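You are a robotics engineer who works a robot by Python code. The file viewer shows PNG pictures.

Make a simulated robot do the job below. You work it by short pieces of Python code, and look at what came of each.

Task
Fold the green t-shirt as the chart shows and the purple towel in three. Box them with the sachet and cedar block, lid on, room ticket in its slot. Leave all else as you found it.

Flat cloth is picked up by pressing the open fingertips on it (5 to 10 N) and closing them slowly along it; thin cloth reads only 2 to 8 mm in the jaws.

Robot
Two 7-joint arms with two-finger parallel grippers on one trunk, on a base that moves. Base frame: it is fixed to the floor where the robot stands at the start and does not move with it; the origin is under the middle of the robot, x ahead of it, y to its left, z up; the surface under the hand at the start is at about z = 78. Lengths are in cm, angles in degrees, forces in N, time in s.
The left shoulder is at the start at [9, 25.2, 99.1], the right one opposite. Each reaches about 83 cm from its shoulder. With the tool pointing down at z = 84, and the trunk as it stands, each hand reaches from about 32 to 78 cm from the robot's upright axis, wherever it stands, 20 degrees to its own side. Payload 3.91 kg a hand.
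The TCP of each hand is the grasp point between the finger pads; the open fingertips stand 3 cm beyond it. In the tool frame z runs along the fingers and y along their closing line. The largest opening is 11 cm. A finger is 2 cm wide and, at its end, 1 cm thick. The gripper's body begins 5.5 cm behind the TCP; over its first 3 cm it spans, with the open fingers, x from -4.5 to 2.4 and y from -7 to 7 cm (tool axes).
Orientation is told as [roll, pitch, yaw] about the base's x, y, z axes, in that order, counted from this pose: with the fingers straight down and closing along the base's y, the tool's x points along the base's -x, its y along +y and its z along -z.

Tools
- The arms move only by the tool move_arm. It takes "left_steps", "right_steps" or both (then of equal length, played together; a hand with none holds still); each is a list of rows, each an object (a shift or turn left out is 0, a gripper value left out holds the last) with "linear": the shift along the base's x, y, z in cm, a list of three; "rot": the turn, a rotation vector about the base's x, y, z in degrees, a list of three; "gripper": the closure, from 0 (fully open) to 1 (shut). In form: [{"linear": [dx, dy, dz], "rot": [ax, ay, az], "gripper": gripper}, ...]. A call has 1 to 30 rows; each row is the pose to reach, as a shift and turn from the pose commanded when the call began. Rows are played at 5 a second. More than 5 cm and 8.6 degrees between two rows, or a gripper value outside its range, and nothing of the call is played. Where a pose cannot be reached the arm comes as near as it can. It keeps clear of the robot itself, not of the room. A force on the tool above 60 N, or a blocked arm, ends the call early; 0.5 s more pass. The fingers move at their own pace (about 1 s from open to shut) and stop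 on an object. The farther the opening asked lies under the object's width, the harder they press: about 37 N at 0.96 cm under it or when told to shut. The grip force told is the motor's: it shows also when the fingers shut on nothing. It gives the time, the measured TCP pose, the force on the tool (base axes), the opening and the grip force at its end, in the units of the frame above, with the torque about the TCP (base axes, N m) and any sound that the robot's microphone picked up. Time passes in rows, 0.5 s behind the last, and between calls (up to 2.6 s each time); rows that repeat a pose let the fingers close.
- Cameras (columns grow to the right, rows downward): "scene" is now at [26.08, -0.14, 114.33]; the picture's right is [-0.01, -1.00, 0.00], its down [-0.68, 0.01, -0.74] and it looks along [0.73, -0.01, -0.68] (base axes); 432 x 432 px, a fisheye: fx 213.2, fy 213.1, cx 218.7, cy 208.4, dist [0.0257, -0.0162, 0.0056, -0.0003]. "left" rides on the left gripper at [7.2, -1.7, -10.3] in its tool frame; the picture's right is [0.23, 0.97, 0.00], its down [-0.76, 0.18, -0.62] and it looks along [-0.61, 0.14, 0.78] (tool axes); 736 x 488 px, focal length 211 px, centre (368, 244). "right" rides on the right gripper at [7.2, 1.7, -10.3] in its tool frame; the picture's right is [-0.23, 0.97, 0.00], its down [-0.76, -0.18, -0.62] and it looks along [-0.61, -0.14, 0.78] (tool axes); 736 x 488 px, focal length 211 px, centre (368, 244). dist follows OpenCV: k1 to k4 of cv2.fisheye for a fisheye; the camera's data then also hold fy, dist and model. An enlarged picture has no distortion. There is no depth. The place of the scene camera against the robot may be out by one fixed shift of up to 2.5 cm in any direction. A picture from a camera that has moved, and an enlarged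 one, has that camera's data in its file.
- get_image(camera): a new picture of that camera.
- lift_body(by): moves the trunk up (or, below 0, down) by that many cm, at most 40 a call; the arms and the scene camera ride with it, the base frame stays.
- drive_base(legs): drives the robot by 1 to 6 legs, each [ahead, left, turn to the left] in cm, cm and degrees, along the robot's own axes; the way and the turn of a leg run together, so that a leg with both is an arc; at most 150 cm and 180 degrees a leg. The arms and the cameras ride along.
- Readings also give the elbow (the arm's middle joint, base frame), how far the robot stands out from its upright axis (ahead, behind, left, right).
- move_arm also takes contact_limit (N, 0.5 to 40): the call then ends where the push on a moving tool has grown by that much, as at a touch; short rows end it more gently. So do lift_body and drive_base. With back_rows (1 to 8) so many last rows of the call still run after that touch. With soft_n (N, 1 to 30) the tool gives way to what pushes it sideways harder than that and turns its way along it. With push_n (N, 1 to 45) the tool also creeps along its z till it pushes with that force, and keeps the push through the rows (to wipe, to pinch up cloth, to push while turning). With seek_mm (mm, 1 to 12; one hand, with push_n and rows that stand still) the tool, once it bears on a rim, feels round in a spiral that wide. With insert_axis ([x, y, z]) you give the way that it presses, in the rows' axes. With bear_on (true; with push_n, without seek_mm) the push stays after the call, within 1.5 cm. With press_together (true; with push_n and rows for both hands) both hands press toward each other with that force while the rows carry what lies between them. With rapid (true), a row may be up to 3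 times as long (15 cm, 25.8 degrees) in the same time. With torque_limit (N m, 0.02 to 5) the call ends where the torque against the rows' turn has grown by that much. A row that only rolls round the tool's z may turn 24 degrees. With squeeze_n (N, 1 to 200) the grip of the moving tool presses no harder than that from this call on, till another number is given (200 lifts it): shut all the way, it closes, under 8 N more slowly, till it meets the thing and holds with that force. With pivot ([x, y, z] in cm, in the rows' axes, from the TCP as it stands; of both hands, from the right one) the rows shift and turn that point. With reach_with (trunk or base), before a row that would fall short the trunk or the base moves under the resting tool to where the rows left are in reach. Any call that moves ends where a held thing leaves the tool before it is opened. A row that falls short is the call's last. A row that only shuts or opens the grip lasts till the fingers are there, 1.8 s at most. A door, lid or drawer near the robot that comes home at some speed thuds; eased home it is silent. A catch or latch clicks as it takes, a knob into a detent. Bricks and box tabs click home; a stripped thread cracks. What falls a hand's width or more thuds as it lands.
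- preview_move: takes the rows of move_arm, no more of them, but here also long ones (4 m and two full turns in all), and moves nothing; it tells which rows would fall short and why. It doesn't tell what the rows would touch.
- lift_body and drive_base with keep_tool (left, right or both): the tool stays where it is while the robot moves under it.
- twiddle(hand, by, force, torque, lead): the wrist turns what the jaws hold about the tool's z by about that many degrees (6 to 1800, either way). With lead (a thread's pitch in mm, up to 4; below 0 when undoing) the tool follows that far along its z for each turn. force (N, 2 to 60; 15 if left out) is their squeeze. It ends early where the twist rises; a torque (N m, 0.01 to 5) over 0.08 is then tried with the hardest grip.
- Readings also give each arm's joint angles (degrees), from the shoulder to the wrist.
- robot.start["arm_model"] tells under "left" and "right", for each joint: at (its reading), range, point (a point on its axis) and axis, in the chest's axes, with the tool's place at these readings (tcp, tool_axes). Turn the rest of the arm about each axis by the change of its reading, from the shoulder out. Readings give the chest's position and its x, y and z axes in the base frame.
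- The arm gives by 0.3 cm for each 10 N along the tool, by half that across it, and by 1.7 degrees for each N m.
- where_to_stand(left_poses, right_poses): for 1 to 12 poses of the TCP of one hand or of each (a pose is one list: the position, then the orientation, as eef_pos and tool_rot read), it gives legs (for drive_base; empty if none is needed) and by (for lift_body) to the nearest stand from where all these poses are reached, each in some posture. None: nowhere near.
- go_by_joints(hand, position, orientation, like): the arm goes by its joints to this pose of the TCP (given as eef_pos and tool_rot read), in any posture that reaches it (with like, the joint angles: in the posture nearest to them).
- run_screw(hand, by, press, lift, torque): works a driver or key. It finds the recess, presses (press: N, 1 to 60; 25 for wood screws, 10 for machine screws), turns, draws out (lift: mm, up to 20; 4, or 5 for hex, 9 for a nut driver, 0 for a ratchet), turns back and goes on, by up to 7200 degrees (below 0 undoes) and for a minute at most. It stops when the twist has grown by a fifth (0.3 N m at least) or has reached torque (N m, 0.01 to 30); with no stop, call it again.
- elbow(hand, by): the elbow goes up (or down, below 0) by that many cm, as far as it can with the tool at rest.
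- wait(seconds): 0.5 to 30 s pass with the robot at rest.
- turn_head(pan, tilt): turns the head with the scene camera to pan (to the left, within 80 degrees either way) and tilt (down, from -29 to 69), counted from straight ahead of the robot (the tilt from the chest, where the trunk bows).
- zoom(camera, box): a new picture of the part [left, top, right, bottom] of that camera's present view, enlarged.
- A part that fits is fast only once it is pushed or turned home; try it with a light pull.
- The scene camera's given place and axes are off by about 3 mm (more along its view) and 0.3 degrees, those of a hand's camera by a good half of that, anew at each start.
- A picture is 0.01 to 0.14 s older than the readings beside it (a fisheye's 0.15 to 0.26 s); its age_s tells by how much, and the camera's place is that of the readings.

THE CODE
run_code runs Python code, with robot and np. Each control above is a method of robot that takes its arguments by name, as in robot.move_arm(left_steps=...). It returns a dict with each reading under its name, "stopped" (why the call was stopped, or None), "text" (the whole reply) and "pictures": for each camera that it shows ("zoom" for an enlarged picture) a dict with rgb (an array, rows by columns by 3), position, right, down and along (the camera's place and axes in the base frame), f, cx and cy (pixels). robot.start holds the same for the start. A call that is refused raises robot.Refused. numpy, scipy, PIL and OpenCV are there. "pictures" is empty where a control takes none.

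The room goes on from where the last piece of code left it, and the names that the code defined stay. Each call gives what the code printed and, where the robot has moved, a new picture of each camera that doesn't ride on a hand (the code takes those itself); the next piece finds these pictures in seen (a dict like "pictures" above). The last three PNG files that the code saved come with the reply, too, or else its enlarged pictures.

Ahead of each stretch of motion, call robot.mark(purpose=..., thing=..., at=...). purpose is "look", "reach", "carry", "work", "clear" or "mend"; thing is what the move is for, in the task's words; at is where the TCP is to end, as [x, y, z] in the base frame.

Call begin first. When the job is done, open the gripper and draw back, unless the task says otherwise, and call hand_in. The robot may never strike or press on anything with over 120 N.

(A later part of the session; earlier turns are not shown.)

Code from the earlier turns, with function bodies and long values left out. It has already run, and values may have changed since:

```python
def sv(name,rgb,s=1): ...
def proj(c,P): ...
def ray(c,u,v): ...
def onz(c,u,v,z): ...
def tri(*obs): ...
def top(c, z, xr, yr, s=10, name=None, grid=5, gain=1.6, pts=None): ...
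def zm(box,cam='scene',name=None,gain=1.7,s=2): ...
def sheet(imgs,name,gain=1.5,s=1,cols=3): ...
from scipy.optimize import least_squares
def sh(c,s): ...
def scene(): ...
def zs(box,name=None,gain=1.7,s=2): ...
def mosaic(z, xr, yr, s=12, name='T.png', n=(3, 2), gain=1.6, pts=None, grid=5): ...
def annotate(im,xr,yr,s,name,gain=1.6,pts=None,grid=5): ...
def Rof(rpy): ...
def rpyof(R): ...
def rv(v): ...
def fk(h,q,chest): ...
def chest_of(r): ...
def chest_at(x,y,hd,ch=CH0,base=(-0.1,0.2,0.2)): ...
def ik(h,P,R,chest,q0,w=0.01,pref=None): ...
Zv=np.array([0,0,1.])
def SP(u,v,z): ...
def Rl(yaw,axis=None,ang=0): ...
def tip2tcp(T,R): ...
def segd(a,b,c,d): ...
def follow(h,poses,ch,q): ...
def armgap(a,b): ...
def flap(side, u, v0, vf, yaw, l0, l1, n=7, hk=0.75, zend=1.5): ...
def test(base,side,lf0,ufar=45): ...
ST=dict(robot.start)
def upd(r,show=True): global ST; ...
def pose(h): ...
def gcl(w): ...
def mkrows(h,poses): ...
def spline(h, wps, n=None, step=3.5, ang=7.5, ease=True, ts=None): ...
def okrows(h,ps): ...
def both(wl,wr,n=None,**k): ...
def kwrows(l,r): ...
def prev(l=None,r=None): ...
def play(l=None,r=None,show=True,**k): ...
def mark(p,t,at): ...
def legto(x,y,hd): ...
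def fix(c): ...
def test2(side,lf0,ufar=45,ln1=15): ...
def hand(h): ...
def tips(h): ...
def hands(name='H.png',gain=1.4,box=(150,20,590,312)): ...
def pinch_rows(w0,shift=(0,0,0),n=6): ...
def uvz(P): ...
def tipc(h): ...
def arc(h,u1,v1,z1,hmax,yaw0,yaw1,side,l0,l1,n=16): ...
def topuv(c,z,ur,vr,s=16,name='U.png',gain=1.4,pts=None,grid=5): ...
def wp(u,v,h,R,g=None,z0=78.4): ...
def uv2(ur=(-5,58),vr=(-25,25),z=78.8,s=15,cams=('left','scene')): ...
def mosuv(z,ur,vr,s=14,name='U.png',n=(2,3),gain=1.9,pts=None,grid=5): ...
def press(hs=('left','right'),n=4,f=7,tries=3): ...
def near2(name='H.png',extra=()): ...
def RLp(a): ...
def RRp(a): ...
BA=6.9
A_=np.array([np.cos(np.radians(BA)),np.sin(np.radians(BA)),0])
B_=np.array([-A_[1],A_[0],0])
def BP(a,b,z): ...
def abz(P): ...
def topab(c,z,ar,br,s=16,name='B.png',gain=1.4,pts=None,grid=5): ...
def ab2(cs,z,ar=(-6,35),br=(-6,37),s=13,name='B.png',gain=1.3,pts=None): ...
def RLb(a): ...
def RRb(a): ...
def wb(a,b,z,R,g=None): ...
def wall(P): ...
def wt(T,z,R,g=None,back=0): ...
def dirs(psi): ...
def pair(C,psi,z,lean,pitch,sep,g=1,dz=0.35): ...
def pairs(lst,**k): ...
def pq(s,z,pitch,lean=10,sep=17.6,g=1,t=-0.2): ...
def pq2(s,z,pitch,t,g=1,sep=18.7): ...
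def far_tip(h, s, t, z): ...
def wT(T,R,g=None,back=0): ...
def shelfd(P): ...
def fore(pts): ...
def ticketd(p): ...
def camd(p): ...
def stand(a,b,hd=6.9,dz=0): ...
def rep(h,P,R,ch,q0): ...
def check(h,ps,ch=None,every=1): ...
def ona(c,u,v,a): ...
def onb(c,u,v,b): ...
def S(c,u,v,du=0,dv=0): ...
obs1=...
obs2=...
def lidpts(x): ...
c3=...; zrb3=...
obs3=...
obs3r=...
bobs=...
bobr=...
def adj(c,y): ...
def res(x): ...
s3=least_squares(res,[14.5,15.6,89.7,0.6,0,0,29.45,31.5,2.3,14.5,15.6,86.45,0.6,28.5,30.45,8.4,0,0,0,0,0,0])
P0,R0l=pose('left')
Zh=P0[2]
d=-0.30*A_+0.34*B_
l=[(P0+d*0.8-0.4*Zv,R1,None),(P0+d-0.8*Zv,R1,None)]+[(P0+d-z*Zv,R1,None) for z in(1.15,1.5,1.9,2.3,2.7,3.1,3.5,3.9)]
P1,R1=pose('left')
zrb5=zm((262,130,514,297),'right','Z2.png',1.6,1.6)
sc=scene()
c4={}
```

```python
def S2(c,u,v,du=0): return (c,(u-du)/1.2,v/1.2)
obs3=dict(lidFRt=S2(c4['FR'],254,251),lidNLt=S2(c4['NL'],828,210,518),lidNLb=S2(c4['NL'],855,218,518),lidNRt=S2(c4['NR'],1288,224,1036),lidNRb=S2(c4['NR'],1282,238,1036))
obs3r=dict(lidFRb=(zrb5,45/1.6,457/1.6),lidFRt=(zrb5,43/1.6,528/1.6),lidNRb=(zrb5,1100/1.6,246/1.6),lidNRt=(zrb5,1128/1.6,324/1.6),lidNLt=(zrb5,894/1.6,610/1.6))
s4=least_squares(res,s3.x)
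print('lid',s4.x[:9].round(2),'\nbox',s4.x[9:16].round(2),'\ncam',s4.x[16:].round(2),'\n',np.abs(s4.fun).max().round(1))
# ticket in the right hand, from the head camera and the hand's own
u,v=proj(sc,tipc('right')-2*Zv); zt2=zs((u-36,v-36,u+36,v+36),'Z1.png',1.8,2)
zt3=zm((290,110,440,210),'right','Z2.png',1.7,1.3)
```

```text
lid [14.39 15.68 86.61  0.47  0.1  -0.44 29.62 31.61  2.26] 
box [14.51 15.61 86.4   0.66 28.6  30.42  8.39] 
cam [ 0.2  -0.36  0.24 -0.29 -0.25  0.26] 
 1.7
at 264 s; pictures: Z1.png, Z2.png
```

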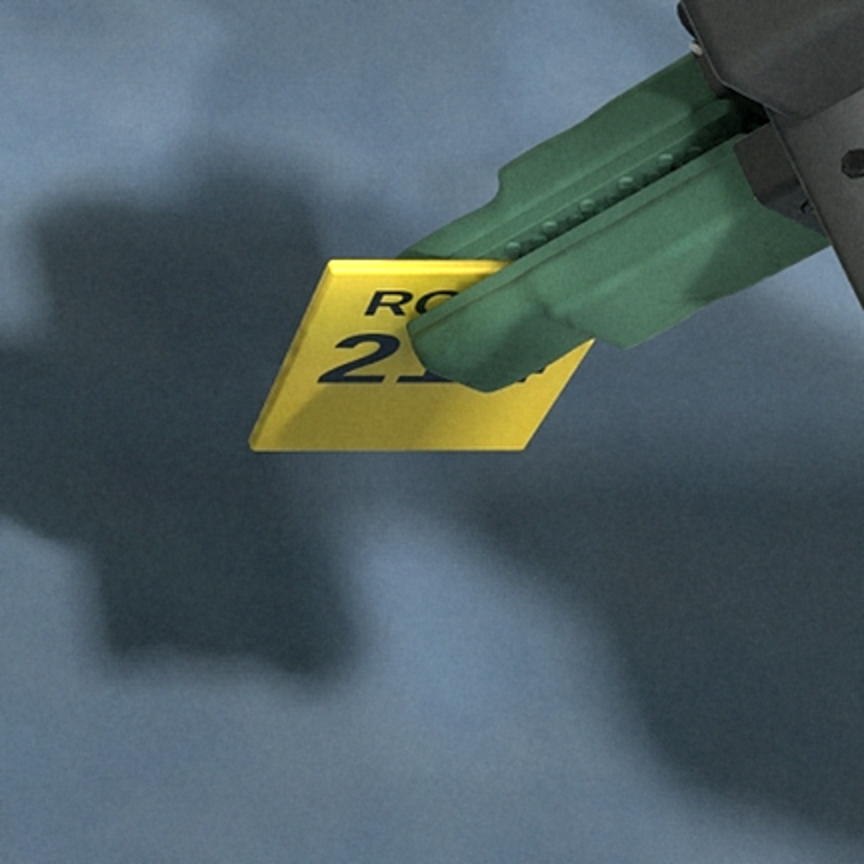

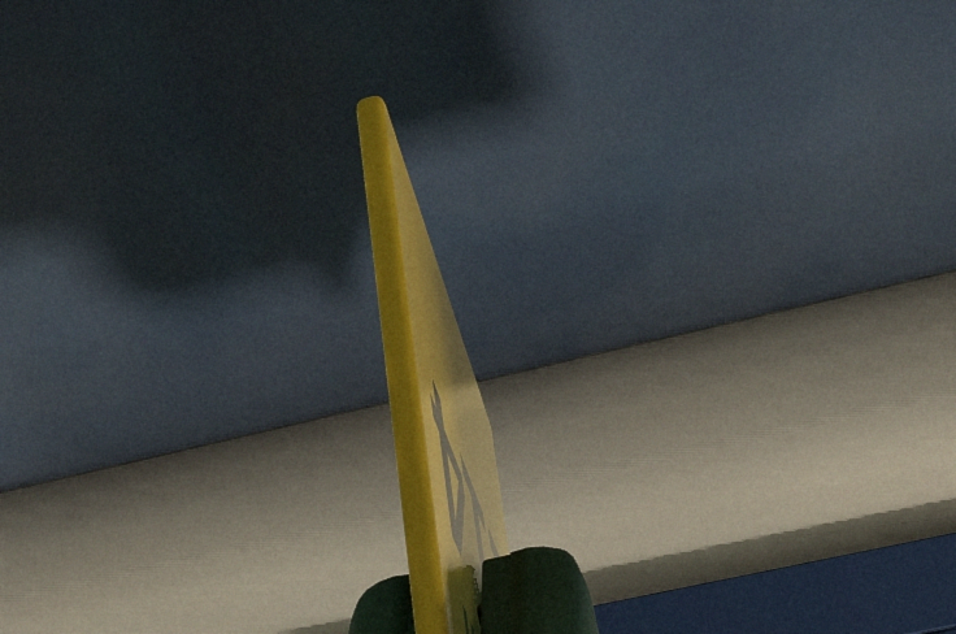

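```python
y=s4.x[16:22]
BL,e1=tri((zt2,253/2,451/2),(adj(zt3,y),491/1.3,420/1.3)); BR,e2=tri((zt2,524/2,450/2),(adj(zt3,y),383/1.3,98/1.3))
print('front bottom corners',abz(BL).round(2),abz(BR).round(2),np.round(e1+e2,2),np.linalg.norm(BL-BR))
print('top left',abz(ona(zt2,331/2,275/2,abz(BL)[0])).round(2))
Cb=(BL+BR)/2+0.13*A_; Pr,Rr=pose('right'); offT=Rr.T@(Cb-Pr); print(abz(Cb).round(2),offT.round(2))
KN=BP(14.39,15.68,88.7)
Pl,Rl0=pose('left')
Rr1=rv([0,0,0.3])@Rr
Ptar=KN+1.1*Zv-Rr1@offT
zl_=Rl0[:,2]
wl=[(Pl-0.3*zl_,Rl0,gcl(8.8)),(Pl-4.0*zl_+0.6*Zv,Rl0,gcl(9)),(Pl-4*zl_+2.5*Zv+8*B_,Rl0,gcl(8.5)),(Pl-4*zl_+3*Zv+19*B_+1*A_,Rl0,gcl(8))]
wr=[(Pr+0.8*Zv,Rr,None),(Pr+3.2*Zv+2.5*B_,Rr,None),(Pr+4.9*Zv+11*B_,Rr1,None),(Ptar,Rr1,None)]
l=spline('left',wl,n=13,ts=[0.2,0.42,0.66,1]); r=spline('right',wr,n=13,ts=[0.2,0.42,0.66,1])
print(okrows('left',l),okrows('right',r))
ol=check('left',l); orr=check('right',r); prev(l,r)
print([round(armgap(a,b),1) for a,b in zip(ol,orr)])
print([abz(p[0]+p[1]@offT).round(1).tolist() for p in r])
```

```text
front bottom corners [14.15 -8.5  85.84] [ 14.17 -14.13  85.94] [0.02 0.02 0.04 0.04] 5.632772276526469
top left [14.15 -8.47 92.56]
[ 14.29 -11.31  85.89] [ 3.04 -0.24  6.48]
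True True
l [14.7 16.2 87.7] e 0.0 fore 43.9 cam [ 3.  16.3 97.3] [126, 34, -103, 133, 66, -83, 101]
l [14.7 16.2 87.8] e 0.0 fore 43.9 cam [ 2.9 16.3 97.3] [126, 34, -103, 133, 66, -83, 101]
l [14.6 16.2 88. ] e 0.0 fore 44.0 cam [ 2.9 16.3 97.5] [126, 34, -103, 133, 66, -83, 101]
l [14.3 16.2 88.9] e 0.0 fore 44.1 cam [ 2.6 16.3 98.4] [127, 34, -102, 134, 67, -84, 101]
l [13.6 16.2 90.9] e 0.0 fore 44.6 cam [  1.9  16.3 100.4] [129, 35, -100, 135, 71, -85, 102]
l [13.1 16.5 92.4] e 0.0 fore 45.1 cam [  1.3  16.6 101.9] [131, 35, -98, 136, 74, -86, 102]
l [13.  19.6 93.3] e 0.0 fore 46.9 cam [  1.2  19.7 102.8] [132, 42, -98, 139, 75, -86, 97]
l [13.1 23.6 93.8] e 0.0 fore 46.8 cam [  1.4  23.7 103.4] [133, 51, -98, 141, 76, -85, 91]
l [13.3 26.5 94.1] e 0.1 fore 46.5 cam [  1.6  26.6 103.6] [136, 57, -101, 141, 77, -82, 85]
l [13.6 29.1 94.2] e 0.1 fore 46.3 cam [  1.8  29.2 103.8] [139, 62, -104, 141, 77, -81, 80]
l [13.8 31.4 94.3] e 0.0 fore 46.2 cam [  2.   31.4 103.9] [140, 67, -104, 141, 77, -80, 75]
l [14.  33.4 94.4] e 0.0 fore 46.0 cam [  2.2  33.4 103.9] [140, 71, -104, 140, 78, -80, 70]
l [14.2 35.3 94.4] e 0.0 fore 45.8 cam [  2.4  35.3 103.9] [140, 75, -105, 139, 78, -80, 66]
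r [ 14.  -10.7  90.6] e 0.0 fore 38.7 cam [ 14.  -23.9  97.8] [101, 61, -72, 124, 100, -67, -32]
r [ 14.  -10.7  90.8] e 0.0 fore 38.7 cam [ 14.  -23.9  98.1] [101, 61, -72, 124, 101, -68, -31]
r [ 14.  -10.7  91.2] e 0.0 fore 38.7 cam [ 14.  -23.9  98.4] [102, 61, -72, 124, 101, -68, -31]
r [ 14.  -10.3  91.9] e 0.0 fore 38.7 cam [ 14.  -23.6  99.1] [102, 61, -72, 124, 101, -69, -30]
r [14.  -9.2 93. ] e 0.0 fore 38.5 cam [ 14.  -22.5 100.2] [104, 59, -71, 124, 101, -69, -28]
r [14.  -7.5 94. ] e 0.0 fore 38.3 cam [ 14.  -20.8 101.2] [106, 56, -71, 124, 101, -70, -24]
r [14.  -4.3 94.8] e 0.0 fore 37.9 cam [ 14.  -17.6 102.1] [107, 51, -72, 124, 99, -70, -19]
r [14.  -0.4 95.3] e 0.0 fore 37.8 cam [ 14.1 -13.7 102.6] [109, 44, -73, 122, 96, -70, -14]
r [14.   3.2 95.4] e 0.0 fore 37.8 cam [ 14.1 -10.1 102.6] [110, 38, -74, 120, 94, -70, -9]
r [14.1  6.8 95.3] e 0.0 fore 37.7 cam [ 14.1  -6.5 102.5] [111, 31, -76, 117, 91, -69, -6]
r [14.1 10.1 95.1] e 0.0 fore 37.6 cam [ 14.1  -3.2 102.3] [111, 26, -77, 114, 89, -69, -3]
r [14.1 13.3 94.8] e 0.0 fore 37.6 cam [ 14.2  -0.  102. ] [112, 20, -78, 110, 87, -68, -1]
r [14.1 16.3 94.4] e 0.0 fore 37.4 cam [ 14.2   3.1 101.6] [112, 15, -79, 106, 86, -68, 0]
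preview: every row is in reach
[np.float64(28.6), np.float64(28.6), np.float64(28.6), np.float64(28.3), np.float64(27.2), np.float64(25.8), np.float64(25.7), np.float64(25.8), np.float64(25.0), np.float64(24.1), np.float64(23.0), np.float64(21.8), np.float64(20.6)]
[[14.3, -11.3, 86.0], [14.3, -11.3, 86.3], [14.3, -11.3, 86.6], [14.3, -11.0, 87.3], [14.3, -9.8, 88.4], [14.3, -8.1, 89.4], [14.3, -4.9, 90.3], [14.3, -1.1, 90.8], [14.3, 2.6, 90.8], [14.3, 6.1, 90.7], [14.3, 9.4, 90.5], [14.4, 12.6, 90.2], [14.4, 15.7, 89.8]]
at 264 s; pictures: scene
```

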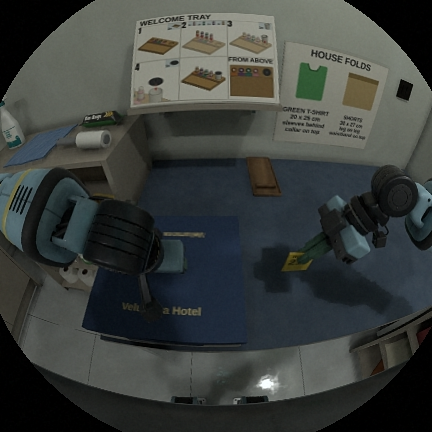

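```python
wl=[(Pl-1.2*zl_,Rl0,None),(Pl-4.0*zl_+0.8*Zv+0.5*A_,Rl0,None),(Pl-4*zl_+2.5*Zv+8*B_+3.5*A_,Rl0,None),(Pl-4*zl_+3*Zv+19*B_+5*A_,Rl0,None)]
wr=[(Pr+1.4*Zv,Rr,None),(Pr+3.2*Zv+2.5*B_,Rr,None),(Pr+4.9*Zv+11*B_,Rr1,None),(Ptar,Rr1,None)]
l=spline('left',wl,n=12,ts=[0.15,0.36,0.64,1]); r=spline('right',wr,n=12,ts=[0.15,0.36,0.64,1])
print(okrows('left',l),okrows('right',r))
l=[(Pl,Rl0,gcl(8.8))]+l; r=[(Pr,Rr,None)]+r
print(kwrows(l,r)['left_steps'][:2],kwrows(l,r)['right_steps'][:2])
if 'every row' in prev(l,r):
    mark('clear','lid',l[-1][0])
    upd(robot.move_arm(left_steps=[{'gripper':gcl(8.8)}]),show=False); print(ST['left_width'])
    mark('carry','room ticket',r[-1][0])
    play(l[1:],r[1:])
    sc=scene(); u,v=proj(sc,KN+1.5*Zv); zt4=zs((u-36,v-36,u+36,v+36),'Z1.png',1.9,2)
    zt5=zm((290,90,440,190),'right','Z2.png',1.7,1.3)
    cl=hand('left'); u,v=proj(cl,KN+1*Zv); print(u,v); zt6=zm((u-62,v-41,u+62,v+41),'left','Z3.png',1.7,1.3)
```

```text
True True
[{'linear': [0.0, 0.0, 0.0], 'rot': [0.0, 0.0, 0.0], 'gripper': 0.19999999999999996}, {'linear': [-0.199, -0.022, 0.353], 'rot': [0.0, -0.0, -0.0]}] [{'linear': [0.0, 0.0, 0.0], 'rot': [0.0, 0.0, 0.0]}, {'linear': [0.0, 0.0, 0.605], 'rot': [0.0, 0.0, -0.0]}]
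preview: every row is in reach
8.78
t 267.6 stopped: None base [-1.52, 33.8, 7.2]
  left [39.99, 69.48, 97.25] [-0.2, -22.5, 6.9] F [-0.1, 0.1, -0.5] w 8.78 g 0.0 q [133, 70, -98, 131, 77, -80, 62]
  right [39.52, 48.81, 96.9] [-0.4, -33.0, 97.1] F [0.2, 0.0, 0.4] w 0.3 g 37.1 q [112, 15, -79, 107, 85, -68, 1]
  >> left joints allow a turn about the tool's z of: [230.0, -110.0] | right joints allow a turn about the tool's z of: [170.0, -170.0]
42.081869663340626 26.341830321845435
Traceback (most recent call last):
  File "code122", line 14, in <module>
    cl=hand('left'); u,v=proj(cl,KN+1*Zv); print(u,v); zt6=zm((u-62,v-41,u+62,v+41),'left','Z3.png',1.7,1.3)
                                                           ~~^^^^^^^^^^^^^^^^^^^^^^^^^^^^^^^^^^^^^^^^^^^^^^^
  File "code4", line 3, in zm
    z=robot.zoom(camera=cam,box=[int(b) for b in box])['pictures']['zoom']
      ~~~~~~~~~~^^^^^^^^^^^^^^^^^^^^^^^^^^^^^^^^^^^^^^
Refused: -19 is not a number from 0 to 736
at 268 s; pictures: scene, Z1.png, Z2.png
```

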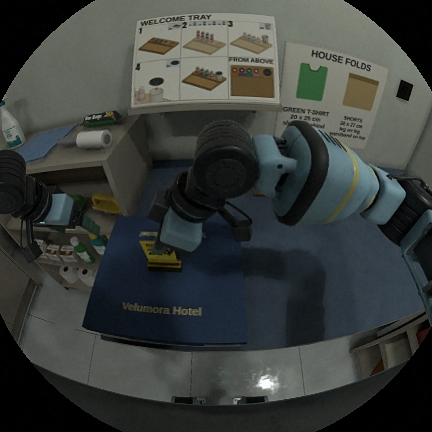

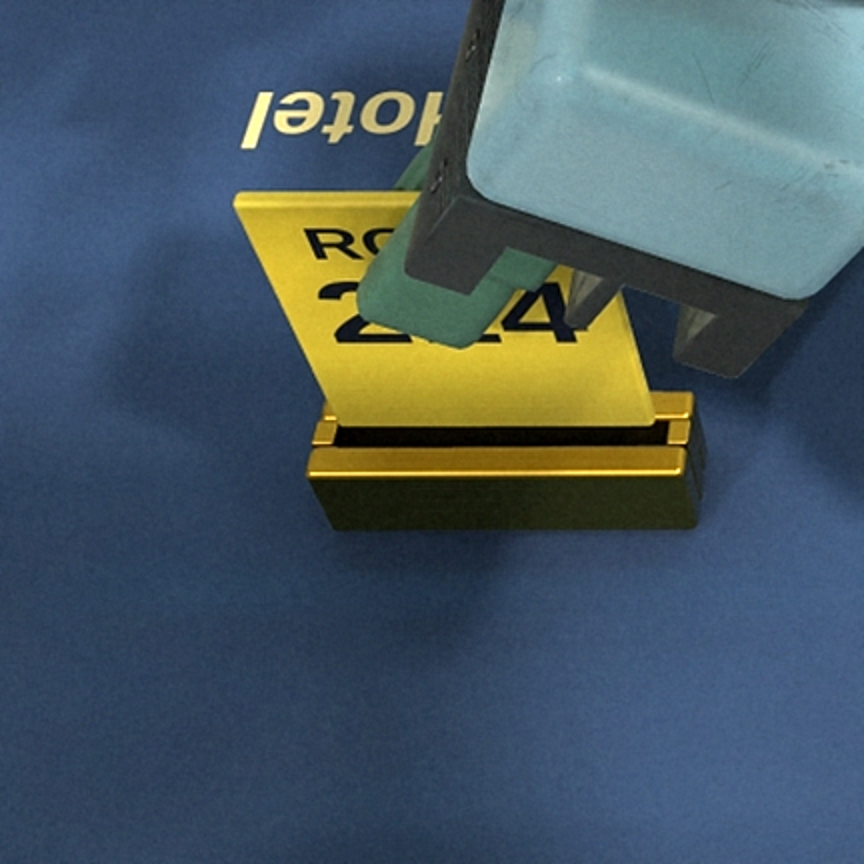

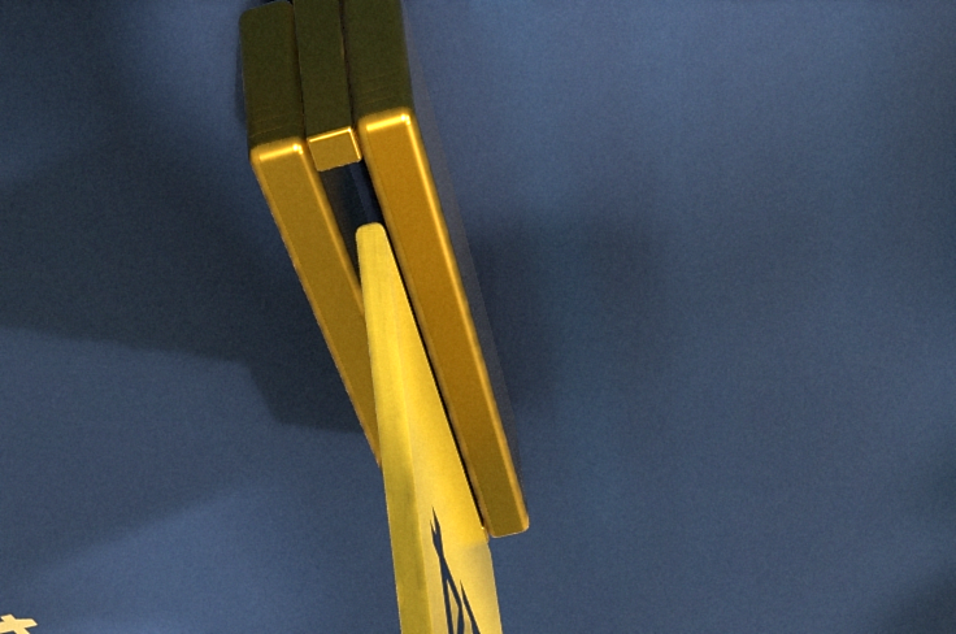

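```python
s=1.3
O=dict(kNR=((685,473),(411,111)),kNL=((307,475),(528,528)),kFR=((693,394),(251,152)),
       sNR=((668,445),(362,160)),sFR=((668,421),(318,170)),
       tBR=((656,425),(384,225)),tBL=((339,426),(489,546)))
Q={}
for n,(a,b) in O.items():
    P,e=tri((zt4,a[0]/2,a[1]/2),(zt5,b[0]/s,b[1]/s)); Q[n]=abz(P); print(n,Q[n].round(2),np.round(e,2))
zk_=Q['kNR'][2]
for n,(u,v) in dict(sNL=(333,446),sFL=(338,421),sNR=(668,445),sFR=(668,421)).items(): print(n,abz(onz(zt4,u/2,v/2,zk_)).round(2))
print('ticket BR back corner',abz(onb(zt5,356/s,230/s,Q['tBR'][1])).round(2), 'top left',abz(ona(zt4,234/2,205/2,Q['tBL'][0])).round(2))
zt6=zm((0,0,140,93),'left','Z3.png',1.7,1.3)
```

```text
kNR [13.4  12.02 89.63] [0.22 0.22]
kNL [13.44 18.83 89.38] [0.17 0.17]
kFR [15.   12.06 89.59] [0.19 0.19]
sNR [13.98 12.4  89.6 ] [0.22 0.22]
sFR [14.46 12.45 89.55] [0.18 0.18]
tBR [13.87 12.47 90.44] [0.19 0.19]
tBL [13.99 18.21 90.04] [0.12 0.12]
sNL [13.7  18.31 89.63]
sFL [14.2  18.35 89.63]
sNR [13.75 12.26 89.63]
sFR [14.23 12.33 89.63]
ticket BR back corner [14.27 12.47 90.61] top left [13.99 18.25 96.61]
at 268 s; pictures: Z3.png
```

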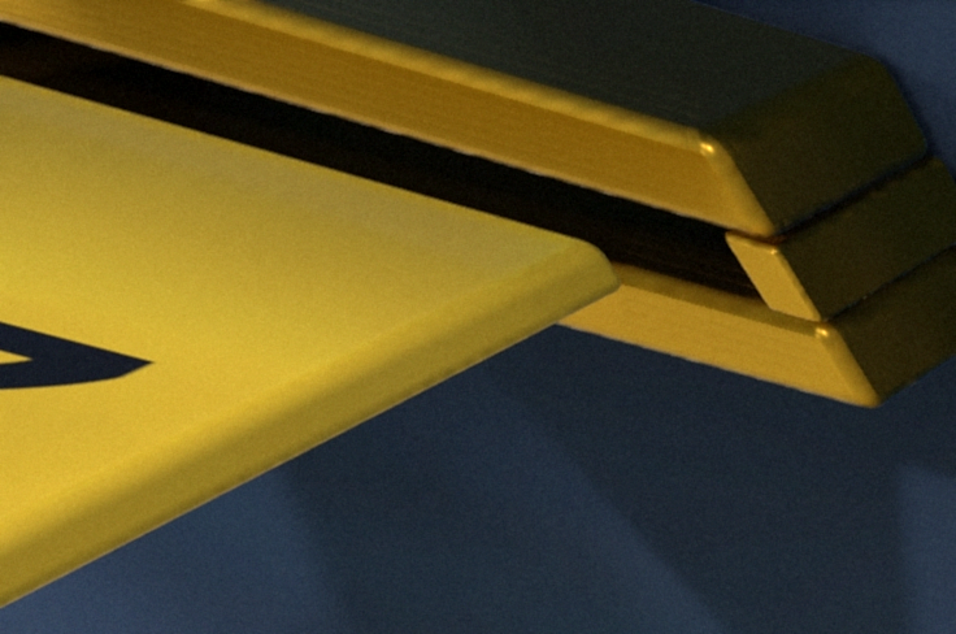

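```python
RKn=rv([0,0,BA+0.5]); K0=BP(14.39,15.68,88.65)
def kp(x,y,z): return K0+RKn@np.array([x,y,z])
def res2(x):
    Lk,Tk_,Hk,Ls,Ws,Wt,Tt_,Ht=x[6:14]
    Rt=RKn@rv(x[3:6]); Ct=kp(*x[:3]); tp=lambda a,b,z: Ct+Rt@np.array([a*Tt_/2,b*Wt/2,z*Ht])
    k=lambda a,b,z=0: kp(a*Tk_/2,b*Lk/2,z*Hk); sl=lambda a,b: kp(a*Ws/2,b*Ls/2,0)
    cs_,cr,cl_=adj(zt4,x[14:20]),adj(zt5,x[20:26]),adj(zt6,x[26:32])
    ob=[(cs_,2,k(-1,-1),(686,475)),(cs_,2,k(-1,1),(306,476)),(cs_,2,k(1,-1),(694,393)),(cs_,2,k(-1,1,-1),(332,530)),(cs_,2,k(-1,-1,-1),(696,528)),
        (cs_,2,sl(-1,1),(333,446)),(cs_,2,sl(-1,-1),(668,445)),(cs_,2,sl(1,-1),(669,421)),(cs_,2,sl(1,1),(338,421)),
        (cs_,2,tp(-1,-1,0),(657,425)),(cs_,2,tp(-1,1,0),(338,426)),(cs_,2,tp(-1,1,1),(233,206)),(cs_,2,tp(1,1,1),(237,192)),
        (cr,s,k(-1,-1),(412,108)),(cr,s,k(-1,1),(530,531)),(cr,s,k(1,-1),(248,150)),(cr,s,k(1,-1,-1),(238,12)),(cr,s,sl(-1,-1),(362,160)),(cr,s,sl(1,-1),(318,170)),
        (cr,s,tp(-1,-1,0),(384,222)),(cr,s,tp(1,-1,0),(355,228)),(cr,s,tp(-1,1,0),(489,544)),
        (cl_,s,k(-1,1),(706,130)),(cl_,s,k(1,1),(881,409)),(cl_,s,k(-1,1,-1),(881,55)),(cl_,s,sl(-1,1),(725,232)),(cl_,s,sl(1,1),(776,309)),
        (cl_,s,tp(-1,1,0),(594,242)),(cl_,s,tp(1,1,0),(624,288))]
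    r=[]
    for c,sc_,P,uv in ob: r+=list((proj(c,P)-np.array(uv)/sc_)/(1 if c is not cl_ else 2))
    def online(c,sc_,P,Q_,uv):
        a,b=proj(c,P),proj(c,Q_); d=(b-a)/np.linalg.norm(b-a); w=np.array(uv)/sc_-a; return d[0]*w[1]-d[1]*w[0]
    r+=[online(cr,s,tp(1,-1,0),tp(1,-1,0.6),(398,632)),online(cl_,s,tp(-1,1,0),tp(-1,0,0),(0,76))/2,online(cl_,s,tp(1,1,0),tp(1,1,0.4),(0,607))/2,
        online(cl_,s,sl(-1,1),sl(-1,0),(0,22))/2,online(cl_,s,k(-1,1),k(-1,0),(240,0))/2]
    for o in(14,20,26): r+=list(x[o:o+3]/0.5)+list(x[o+3:o+6]/0.5)
    r+=[(Lk-7.0)/0.05,(Ht-6.8)/0.15]
    return np.array(r)
s5=least_squares(res2,[0,0,1,0,0,0,7,1.7,2,6.2,0.5,5.6,0.3,6.8]+[0]*18)
print('ticket bottom centre rel. slot',s5.x[:3].round(2),'rot',s5.x[3:6].round(2),'dims',s5.x[6:14].round(2)); print(s5.x[14:].reshape(3,6).round(2)); print(np.abs(s5.fun).round(1))
```

```text
ticket bottom centre rel. slot [-0.19 -0.15  0.79] rot [-0.96 -0.44 -0.69] dims [6.99 1.76 2.04 6.22 0.49 5.75 0.29 6.91]
[[-0.25  0.06  0.02 -0.06 -0.12  0.05]
 [-0.14 -0.72 -0.14  0.14 -0.74  0.22]
 [ 0.19  0.05 -0.9  -0.63  0.41  0.27]]
[1.2 0.1 1.4 0.1 0.7 1.3 0.9 0.  0.7 0.6 0.2 0.5 0.5 0.4 0.8 0.3 0.4 0.2
 0.7 0.8 2.6 0.3 0.3 0.4 0.2 0.  0.1 0.1 0.7 2.  0.5 1.9 0.7 0.4 0.8 2.1
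 0.1 0.6 1.4 0.3 0.2 0.3 1.2 2.5 1.1 2.  0.4 1.  0.6 0.1 1.  1.6 1.3 1.3
 0.6 1.3 0.7 0.6 0.5 0.9 0.5 1.6 0.3 0.5 0.1 0.  0.1 0.2 0.1 0.3 1.4 0.3
 0.3 1.5 0.4 0.4 0.1 1.8 1.3 0.8 0.5 0.2 0.7]
at 268 s; pictures: none, as the robot has not moved
```

```python
Pr,Rr=pose('right'); Zt=Pr[2]; Cb=Pr+Rr@offT
R2=rv(0.85*A_+0.35*B_+0.65*Zv)@Rr
def tk(dz,f=1): return (Cb+f*(0.19*A_+0.15*B_)-dz*Zv-R2@offT,R2,None)
r=[tk(0.15),tk(0.35)]+[tk(z) for z in(0.6,0.85,1.15,1.5,1.9,2.3,2.65,3.0)]
mark('carry','room ticket',tk(2.8)[0])
play(None,r,contact_limit=3)
P_,R_=pose('right'); print('ticket bottom moved',(abz(P_+R_@offT)-abz(Cb)).round(2))
u,v=proj(sc,KN+1.5*Zv); zt7=zs((u-36,v-36,u+36,v+36),'Z1.png',1.9,2)
zt8=zm((290,90,440,190),'right','Z2.png',1.7,1.3)
zt9=zm((0,0,140,93),'left','Z3.png',1.7,1.3)
```

```text
t 270.4 stopped: stopped in row 10 (right hand): the force on the tool changed by as much as was asked; the commanded pose now lies on the row's line, as far along as the tool got base [-1.53, 33.81, 7.2]
  left [39.95, 69.52, 97.16] [-0.2, -22.5, 7.0] F [0.0, 0.3, -0.7] w 8.78 g 0.1 q [133, 70, -98, 131, 77, -80, 62]
  right [39.76, 48.87, 93.97] [0.2, -33.8, 97.9] F [-0.1, 0.1, 0.9] w 0.3 g 36.8 q [108, 16, -80, 106, 83, -65, -2]
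  >> right joints allow a turn about the tool's z of: [200.0, -170.0] | stopped in row 10 (right hand): the force on the tool changed by as much as was asked; the commanded pose now lies on the row's line, as far along as the tool got
ticket bottom moved [ 0.16  0.13 -2.92]
at 270 s; pictures: scene, Z1.png, Z2.png, Z3.png
```

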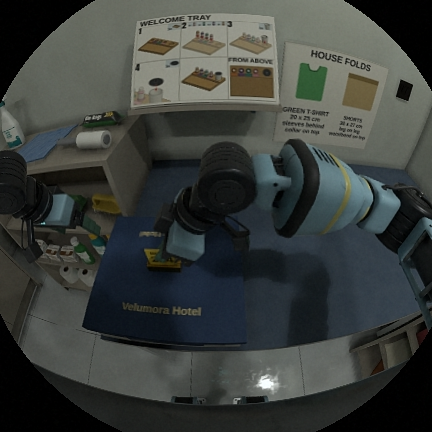

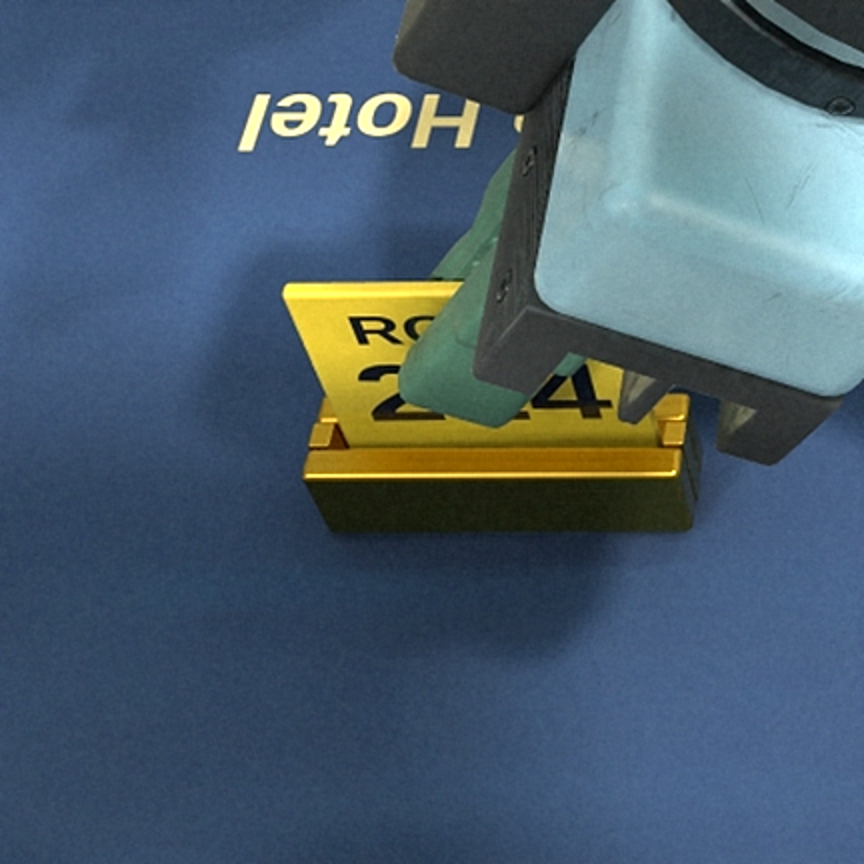

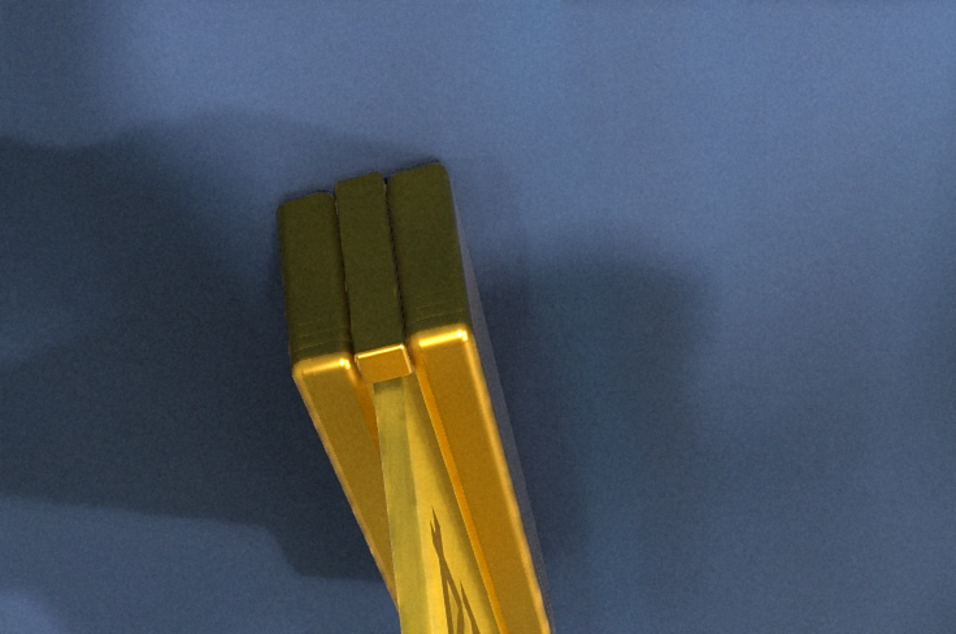

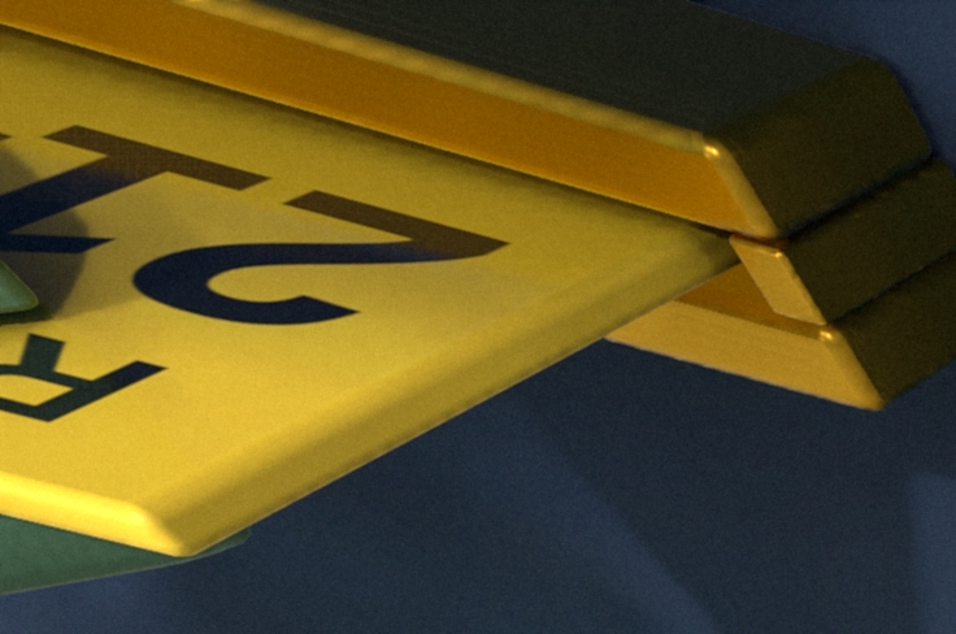

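```python
Pr,Rr=pose('right'); zr_=Rr[:,2]
wr=[(Pr-5.5*zr_,Rr,gcl(4.5)),(Pr-6*zr_-10*B_+1.5*Zv+1.5*A_,Rr,gcl(7)),(Pr-6*zr_-22*B_+1.5*Zv+4*A_,Rr,gcl(9))]
mark('clear','room ticket',wr[-1][0])
upd(robot.move_arm(right_steps=[{'gripper':gcl(3.0)}]),show=False); print(ST['right_width'])
r=spline('right',wr,n=10,ts=[0.33,0.64,1]); print(okrows('right',r))
if 'every row' in prev(None,r): play(None,r)
sc=scene(); u,v=proj(sc,KN+1.5*Zv); z=zs((u-36,v-36,u+36,v+36),'Z1.png',1.9,1.6)
z=zs((60,150,300,390),'Z2.png',1.7,2)
sheet([hand('left'),hand('right')],'H.png',gain=1.4,s=1,cols=2)
```

```text
3.0
True
preview: every row is in reach
t 273.4 stopped: None base [-1.53, 33.8, 7.2]
  left [39.94, 69.51, 97.17] [-0.2, -22.5, 7.0] F [0.1, 0.2, -0.6] w 8.78 g 0.0 q [133, 70, -98, 131, 77, -80, 62]
  right [46.89, 24.2, 100.4] [0.2, -33.9, 97.9] F [0.0, 0.2, 0.4] w 8.99 g 0.0 q [108, 53, -66, 113, 107, -77, -32]
  >> right joints allow a turn about the tool's z of: [210.0, -140.0]
H.png tile 736 488
at 273 s; pictures: scene, Z1.png, Z2.png, H.png
```

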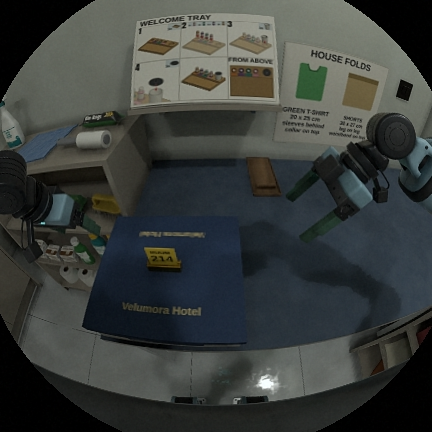

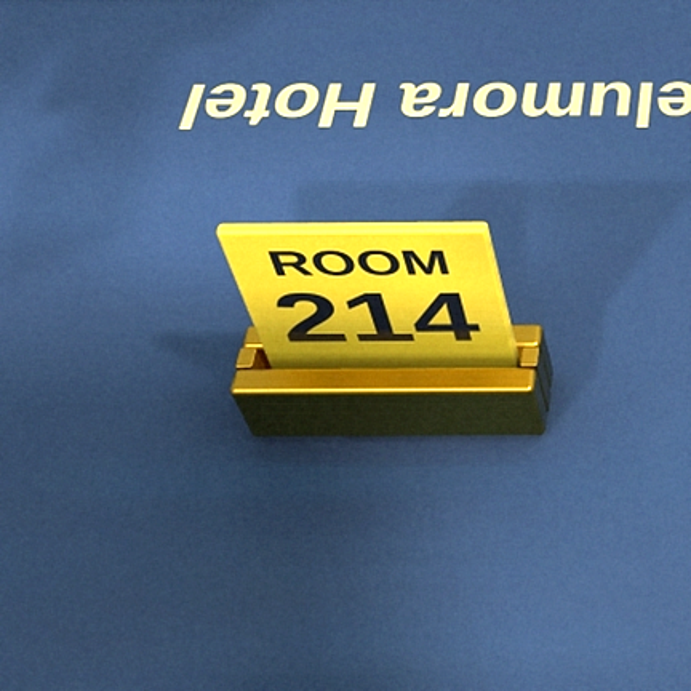

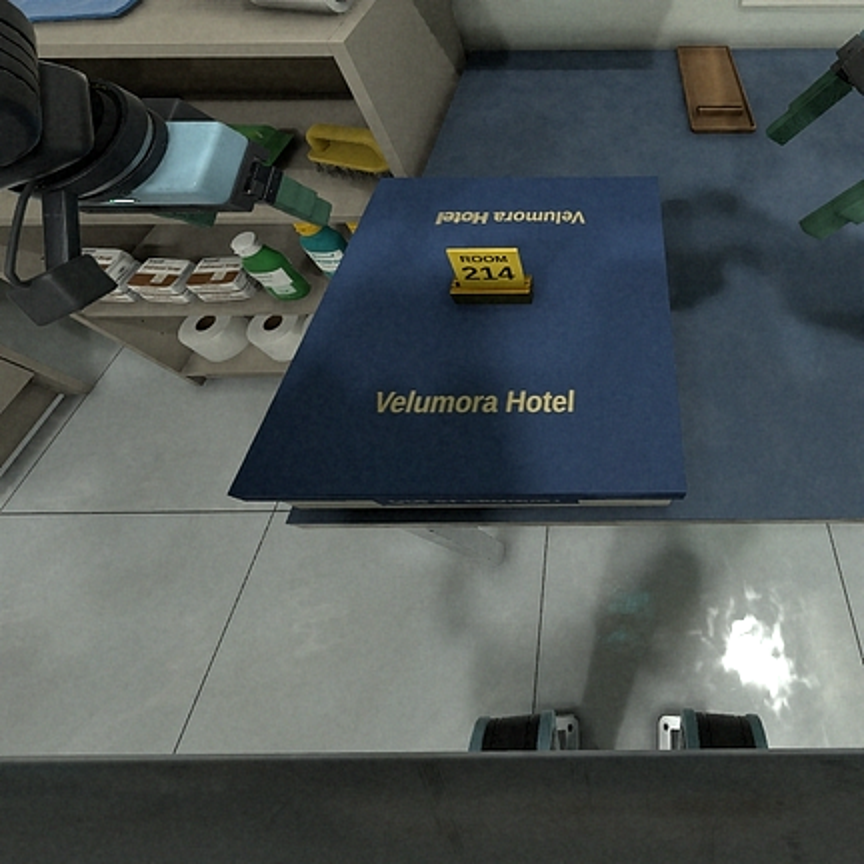

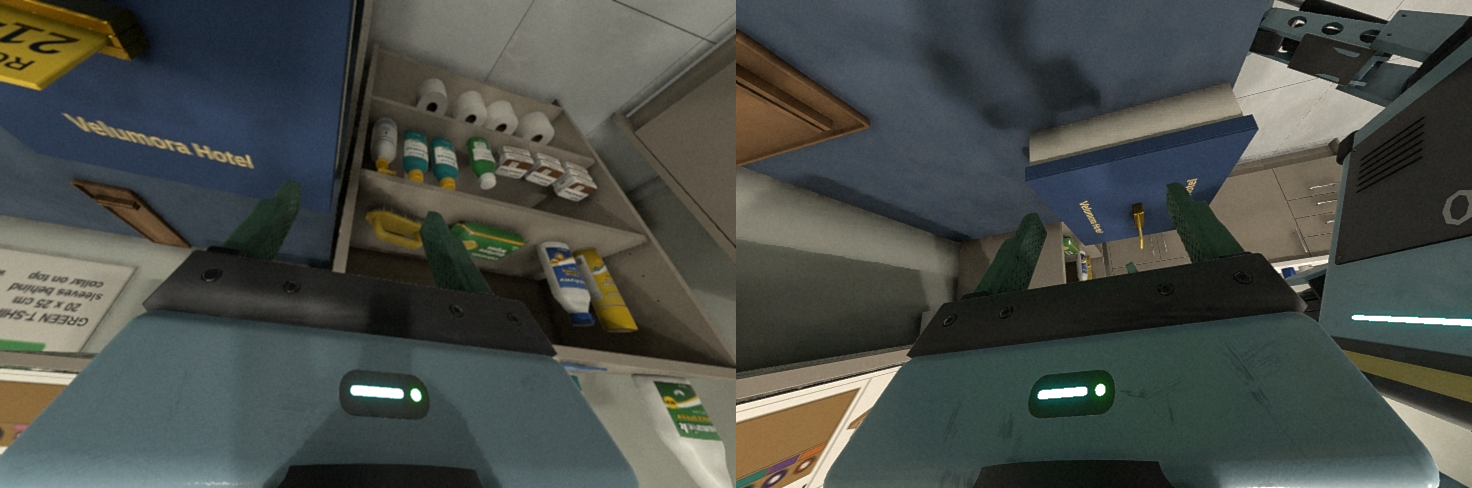

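Request:
hand_in()

```text
Handed in.
```

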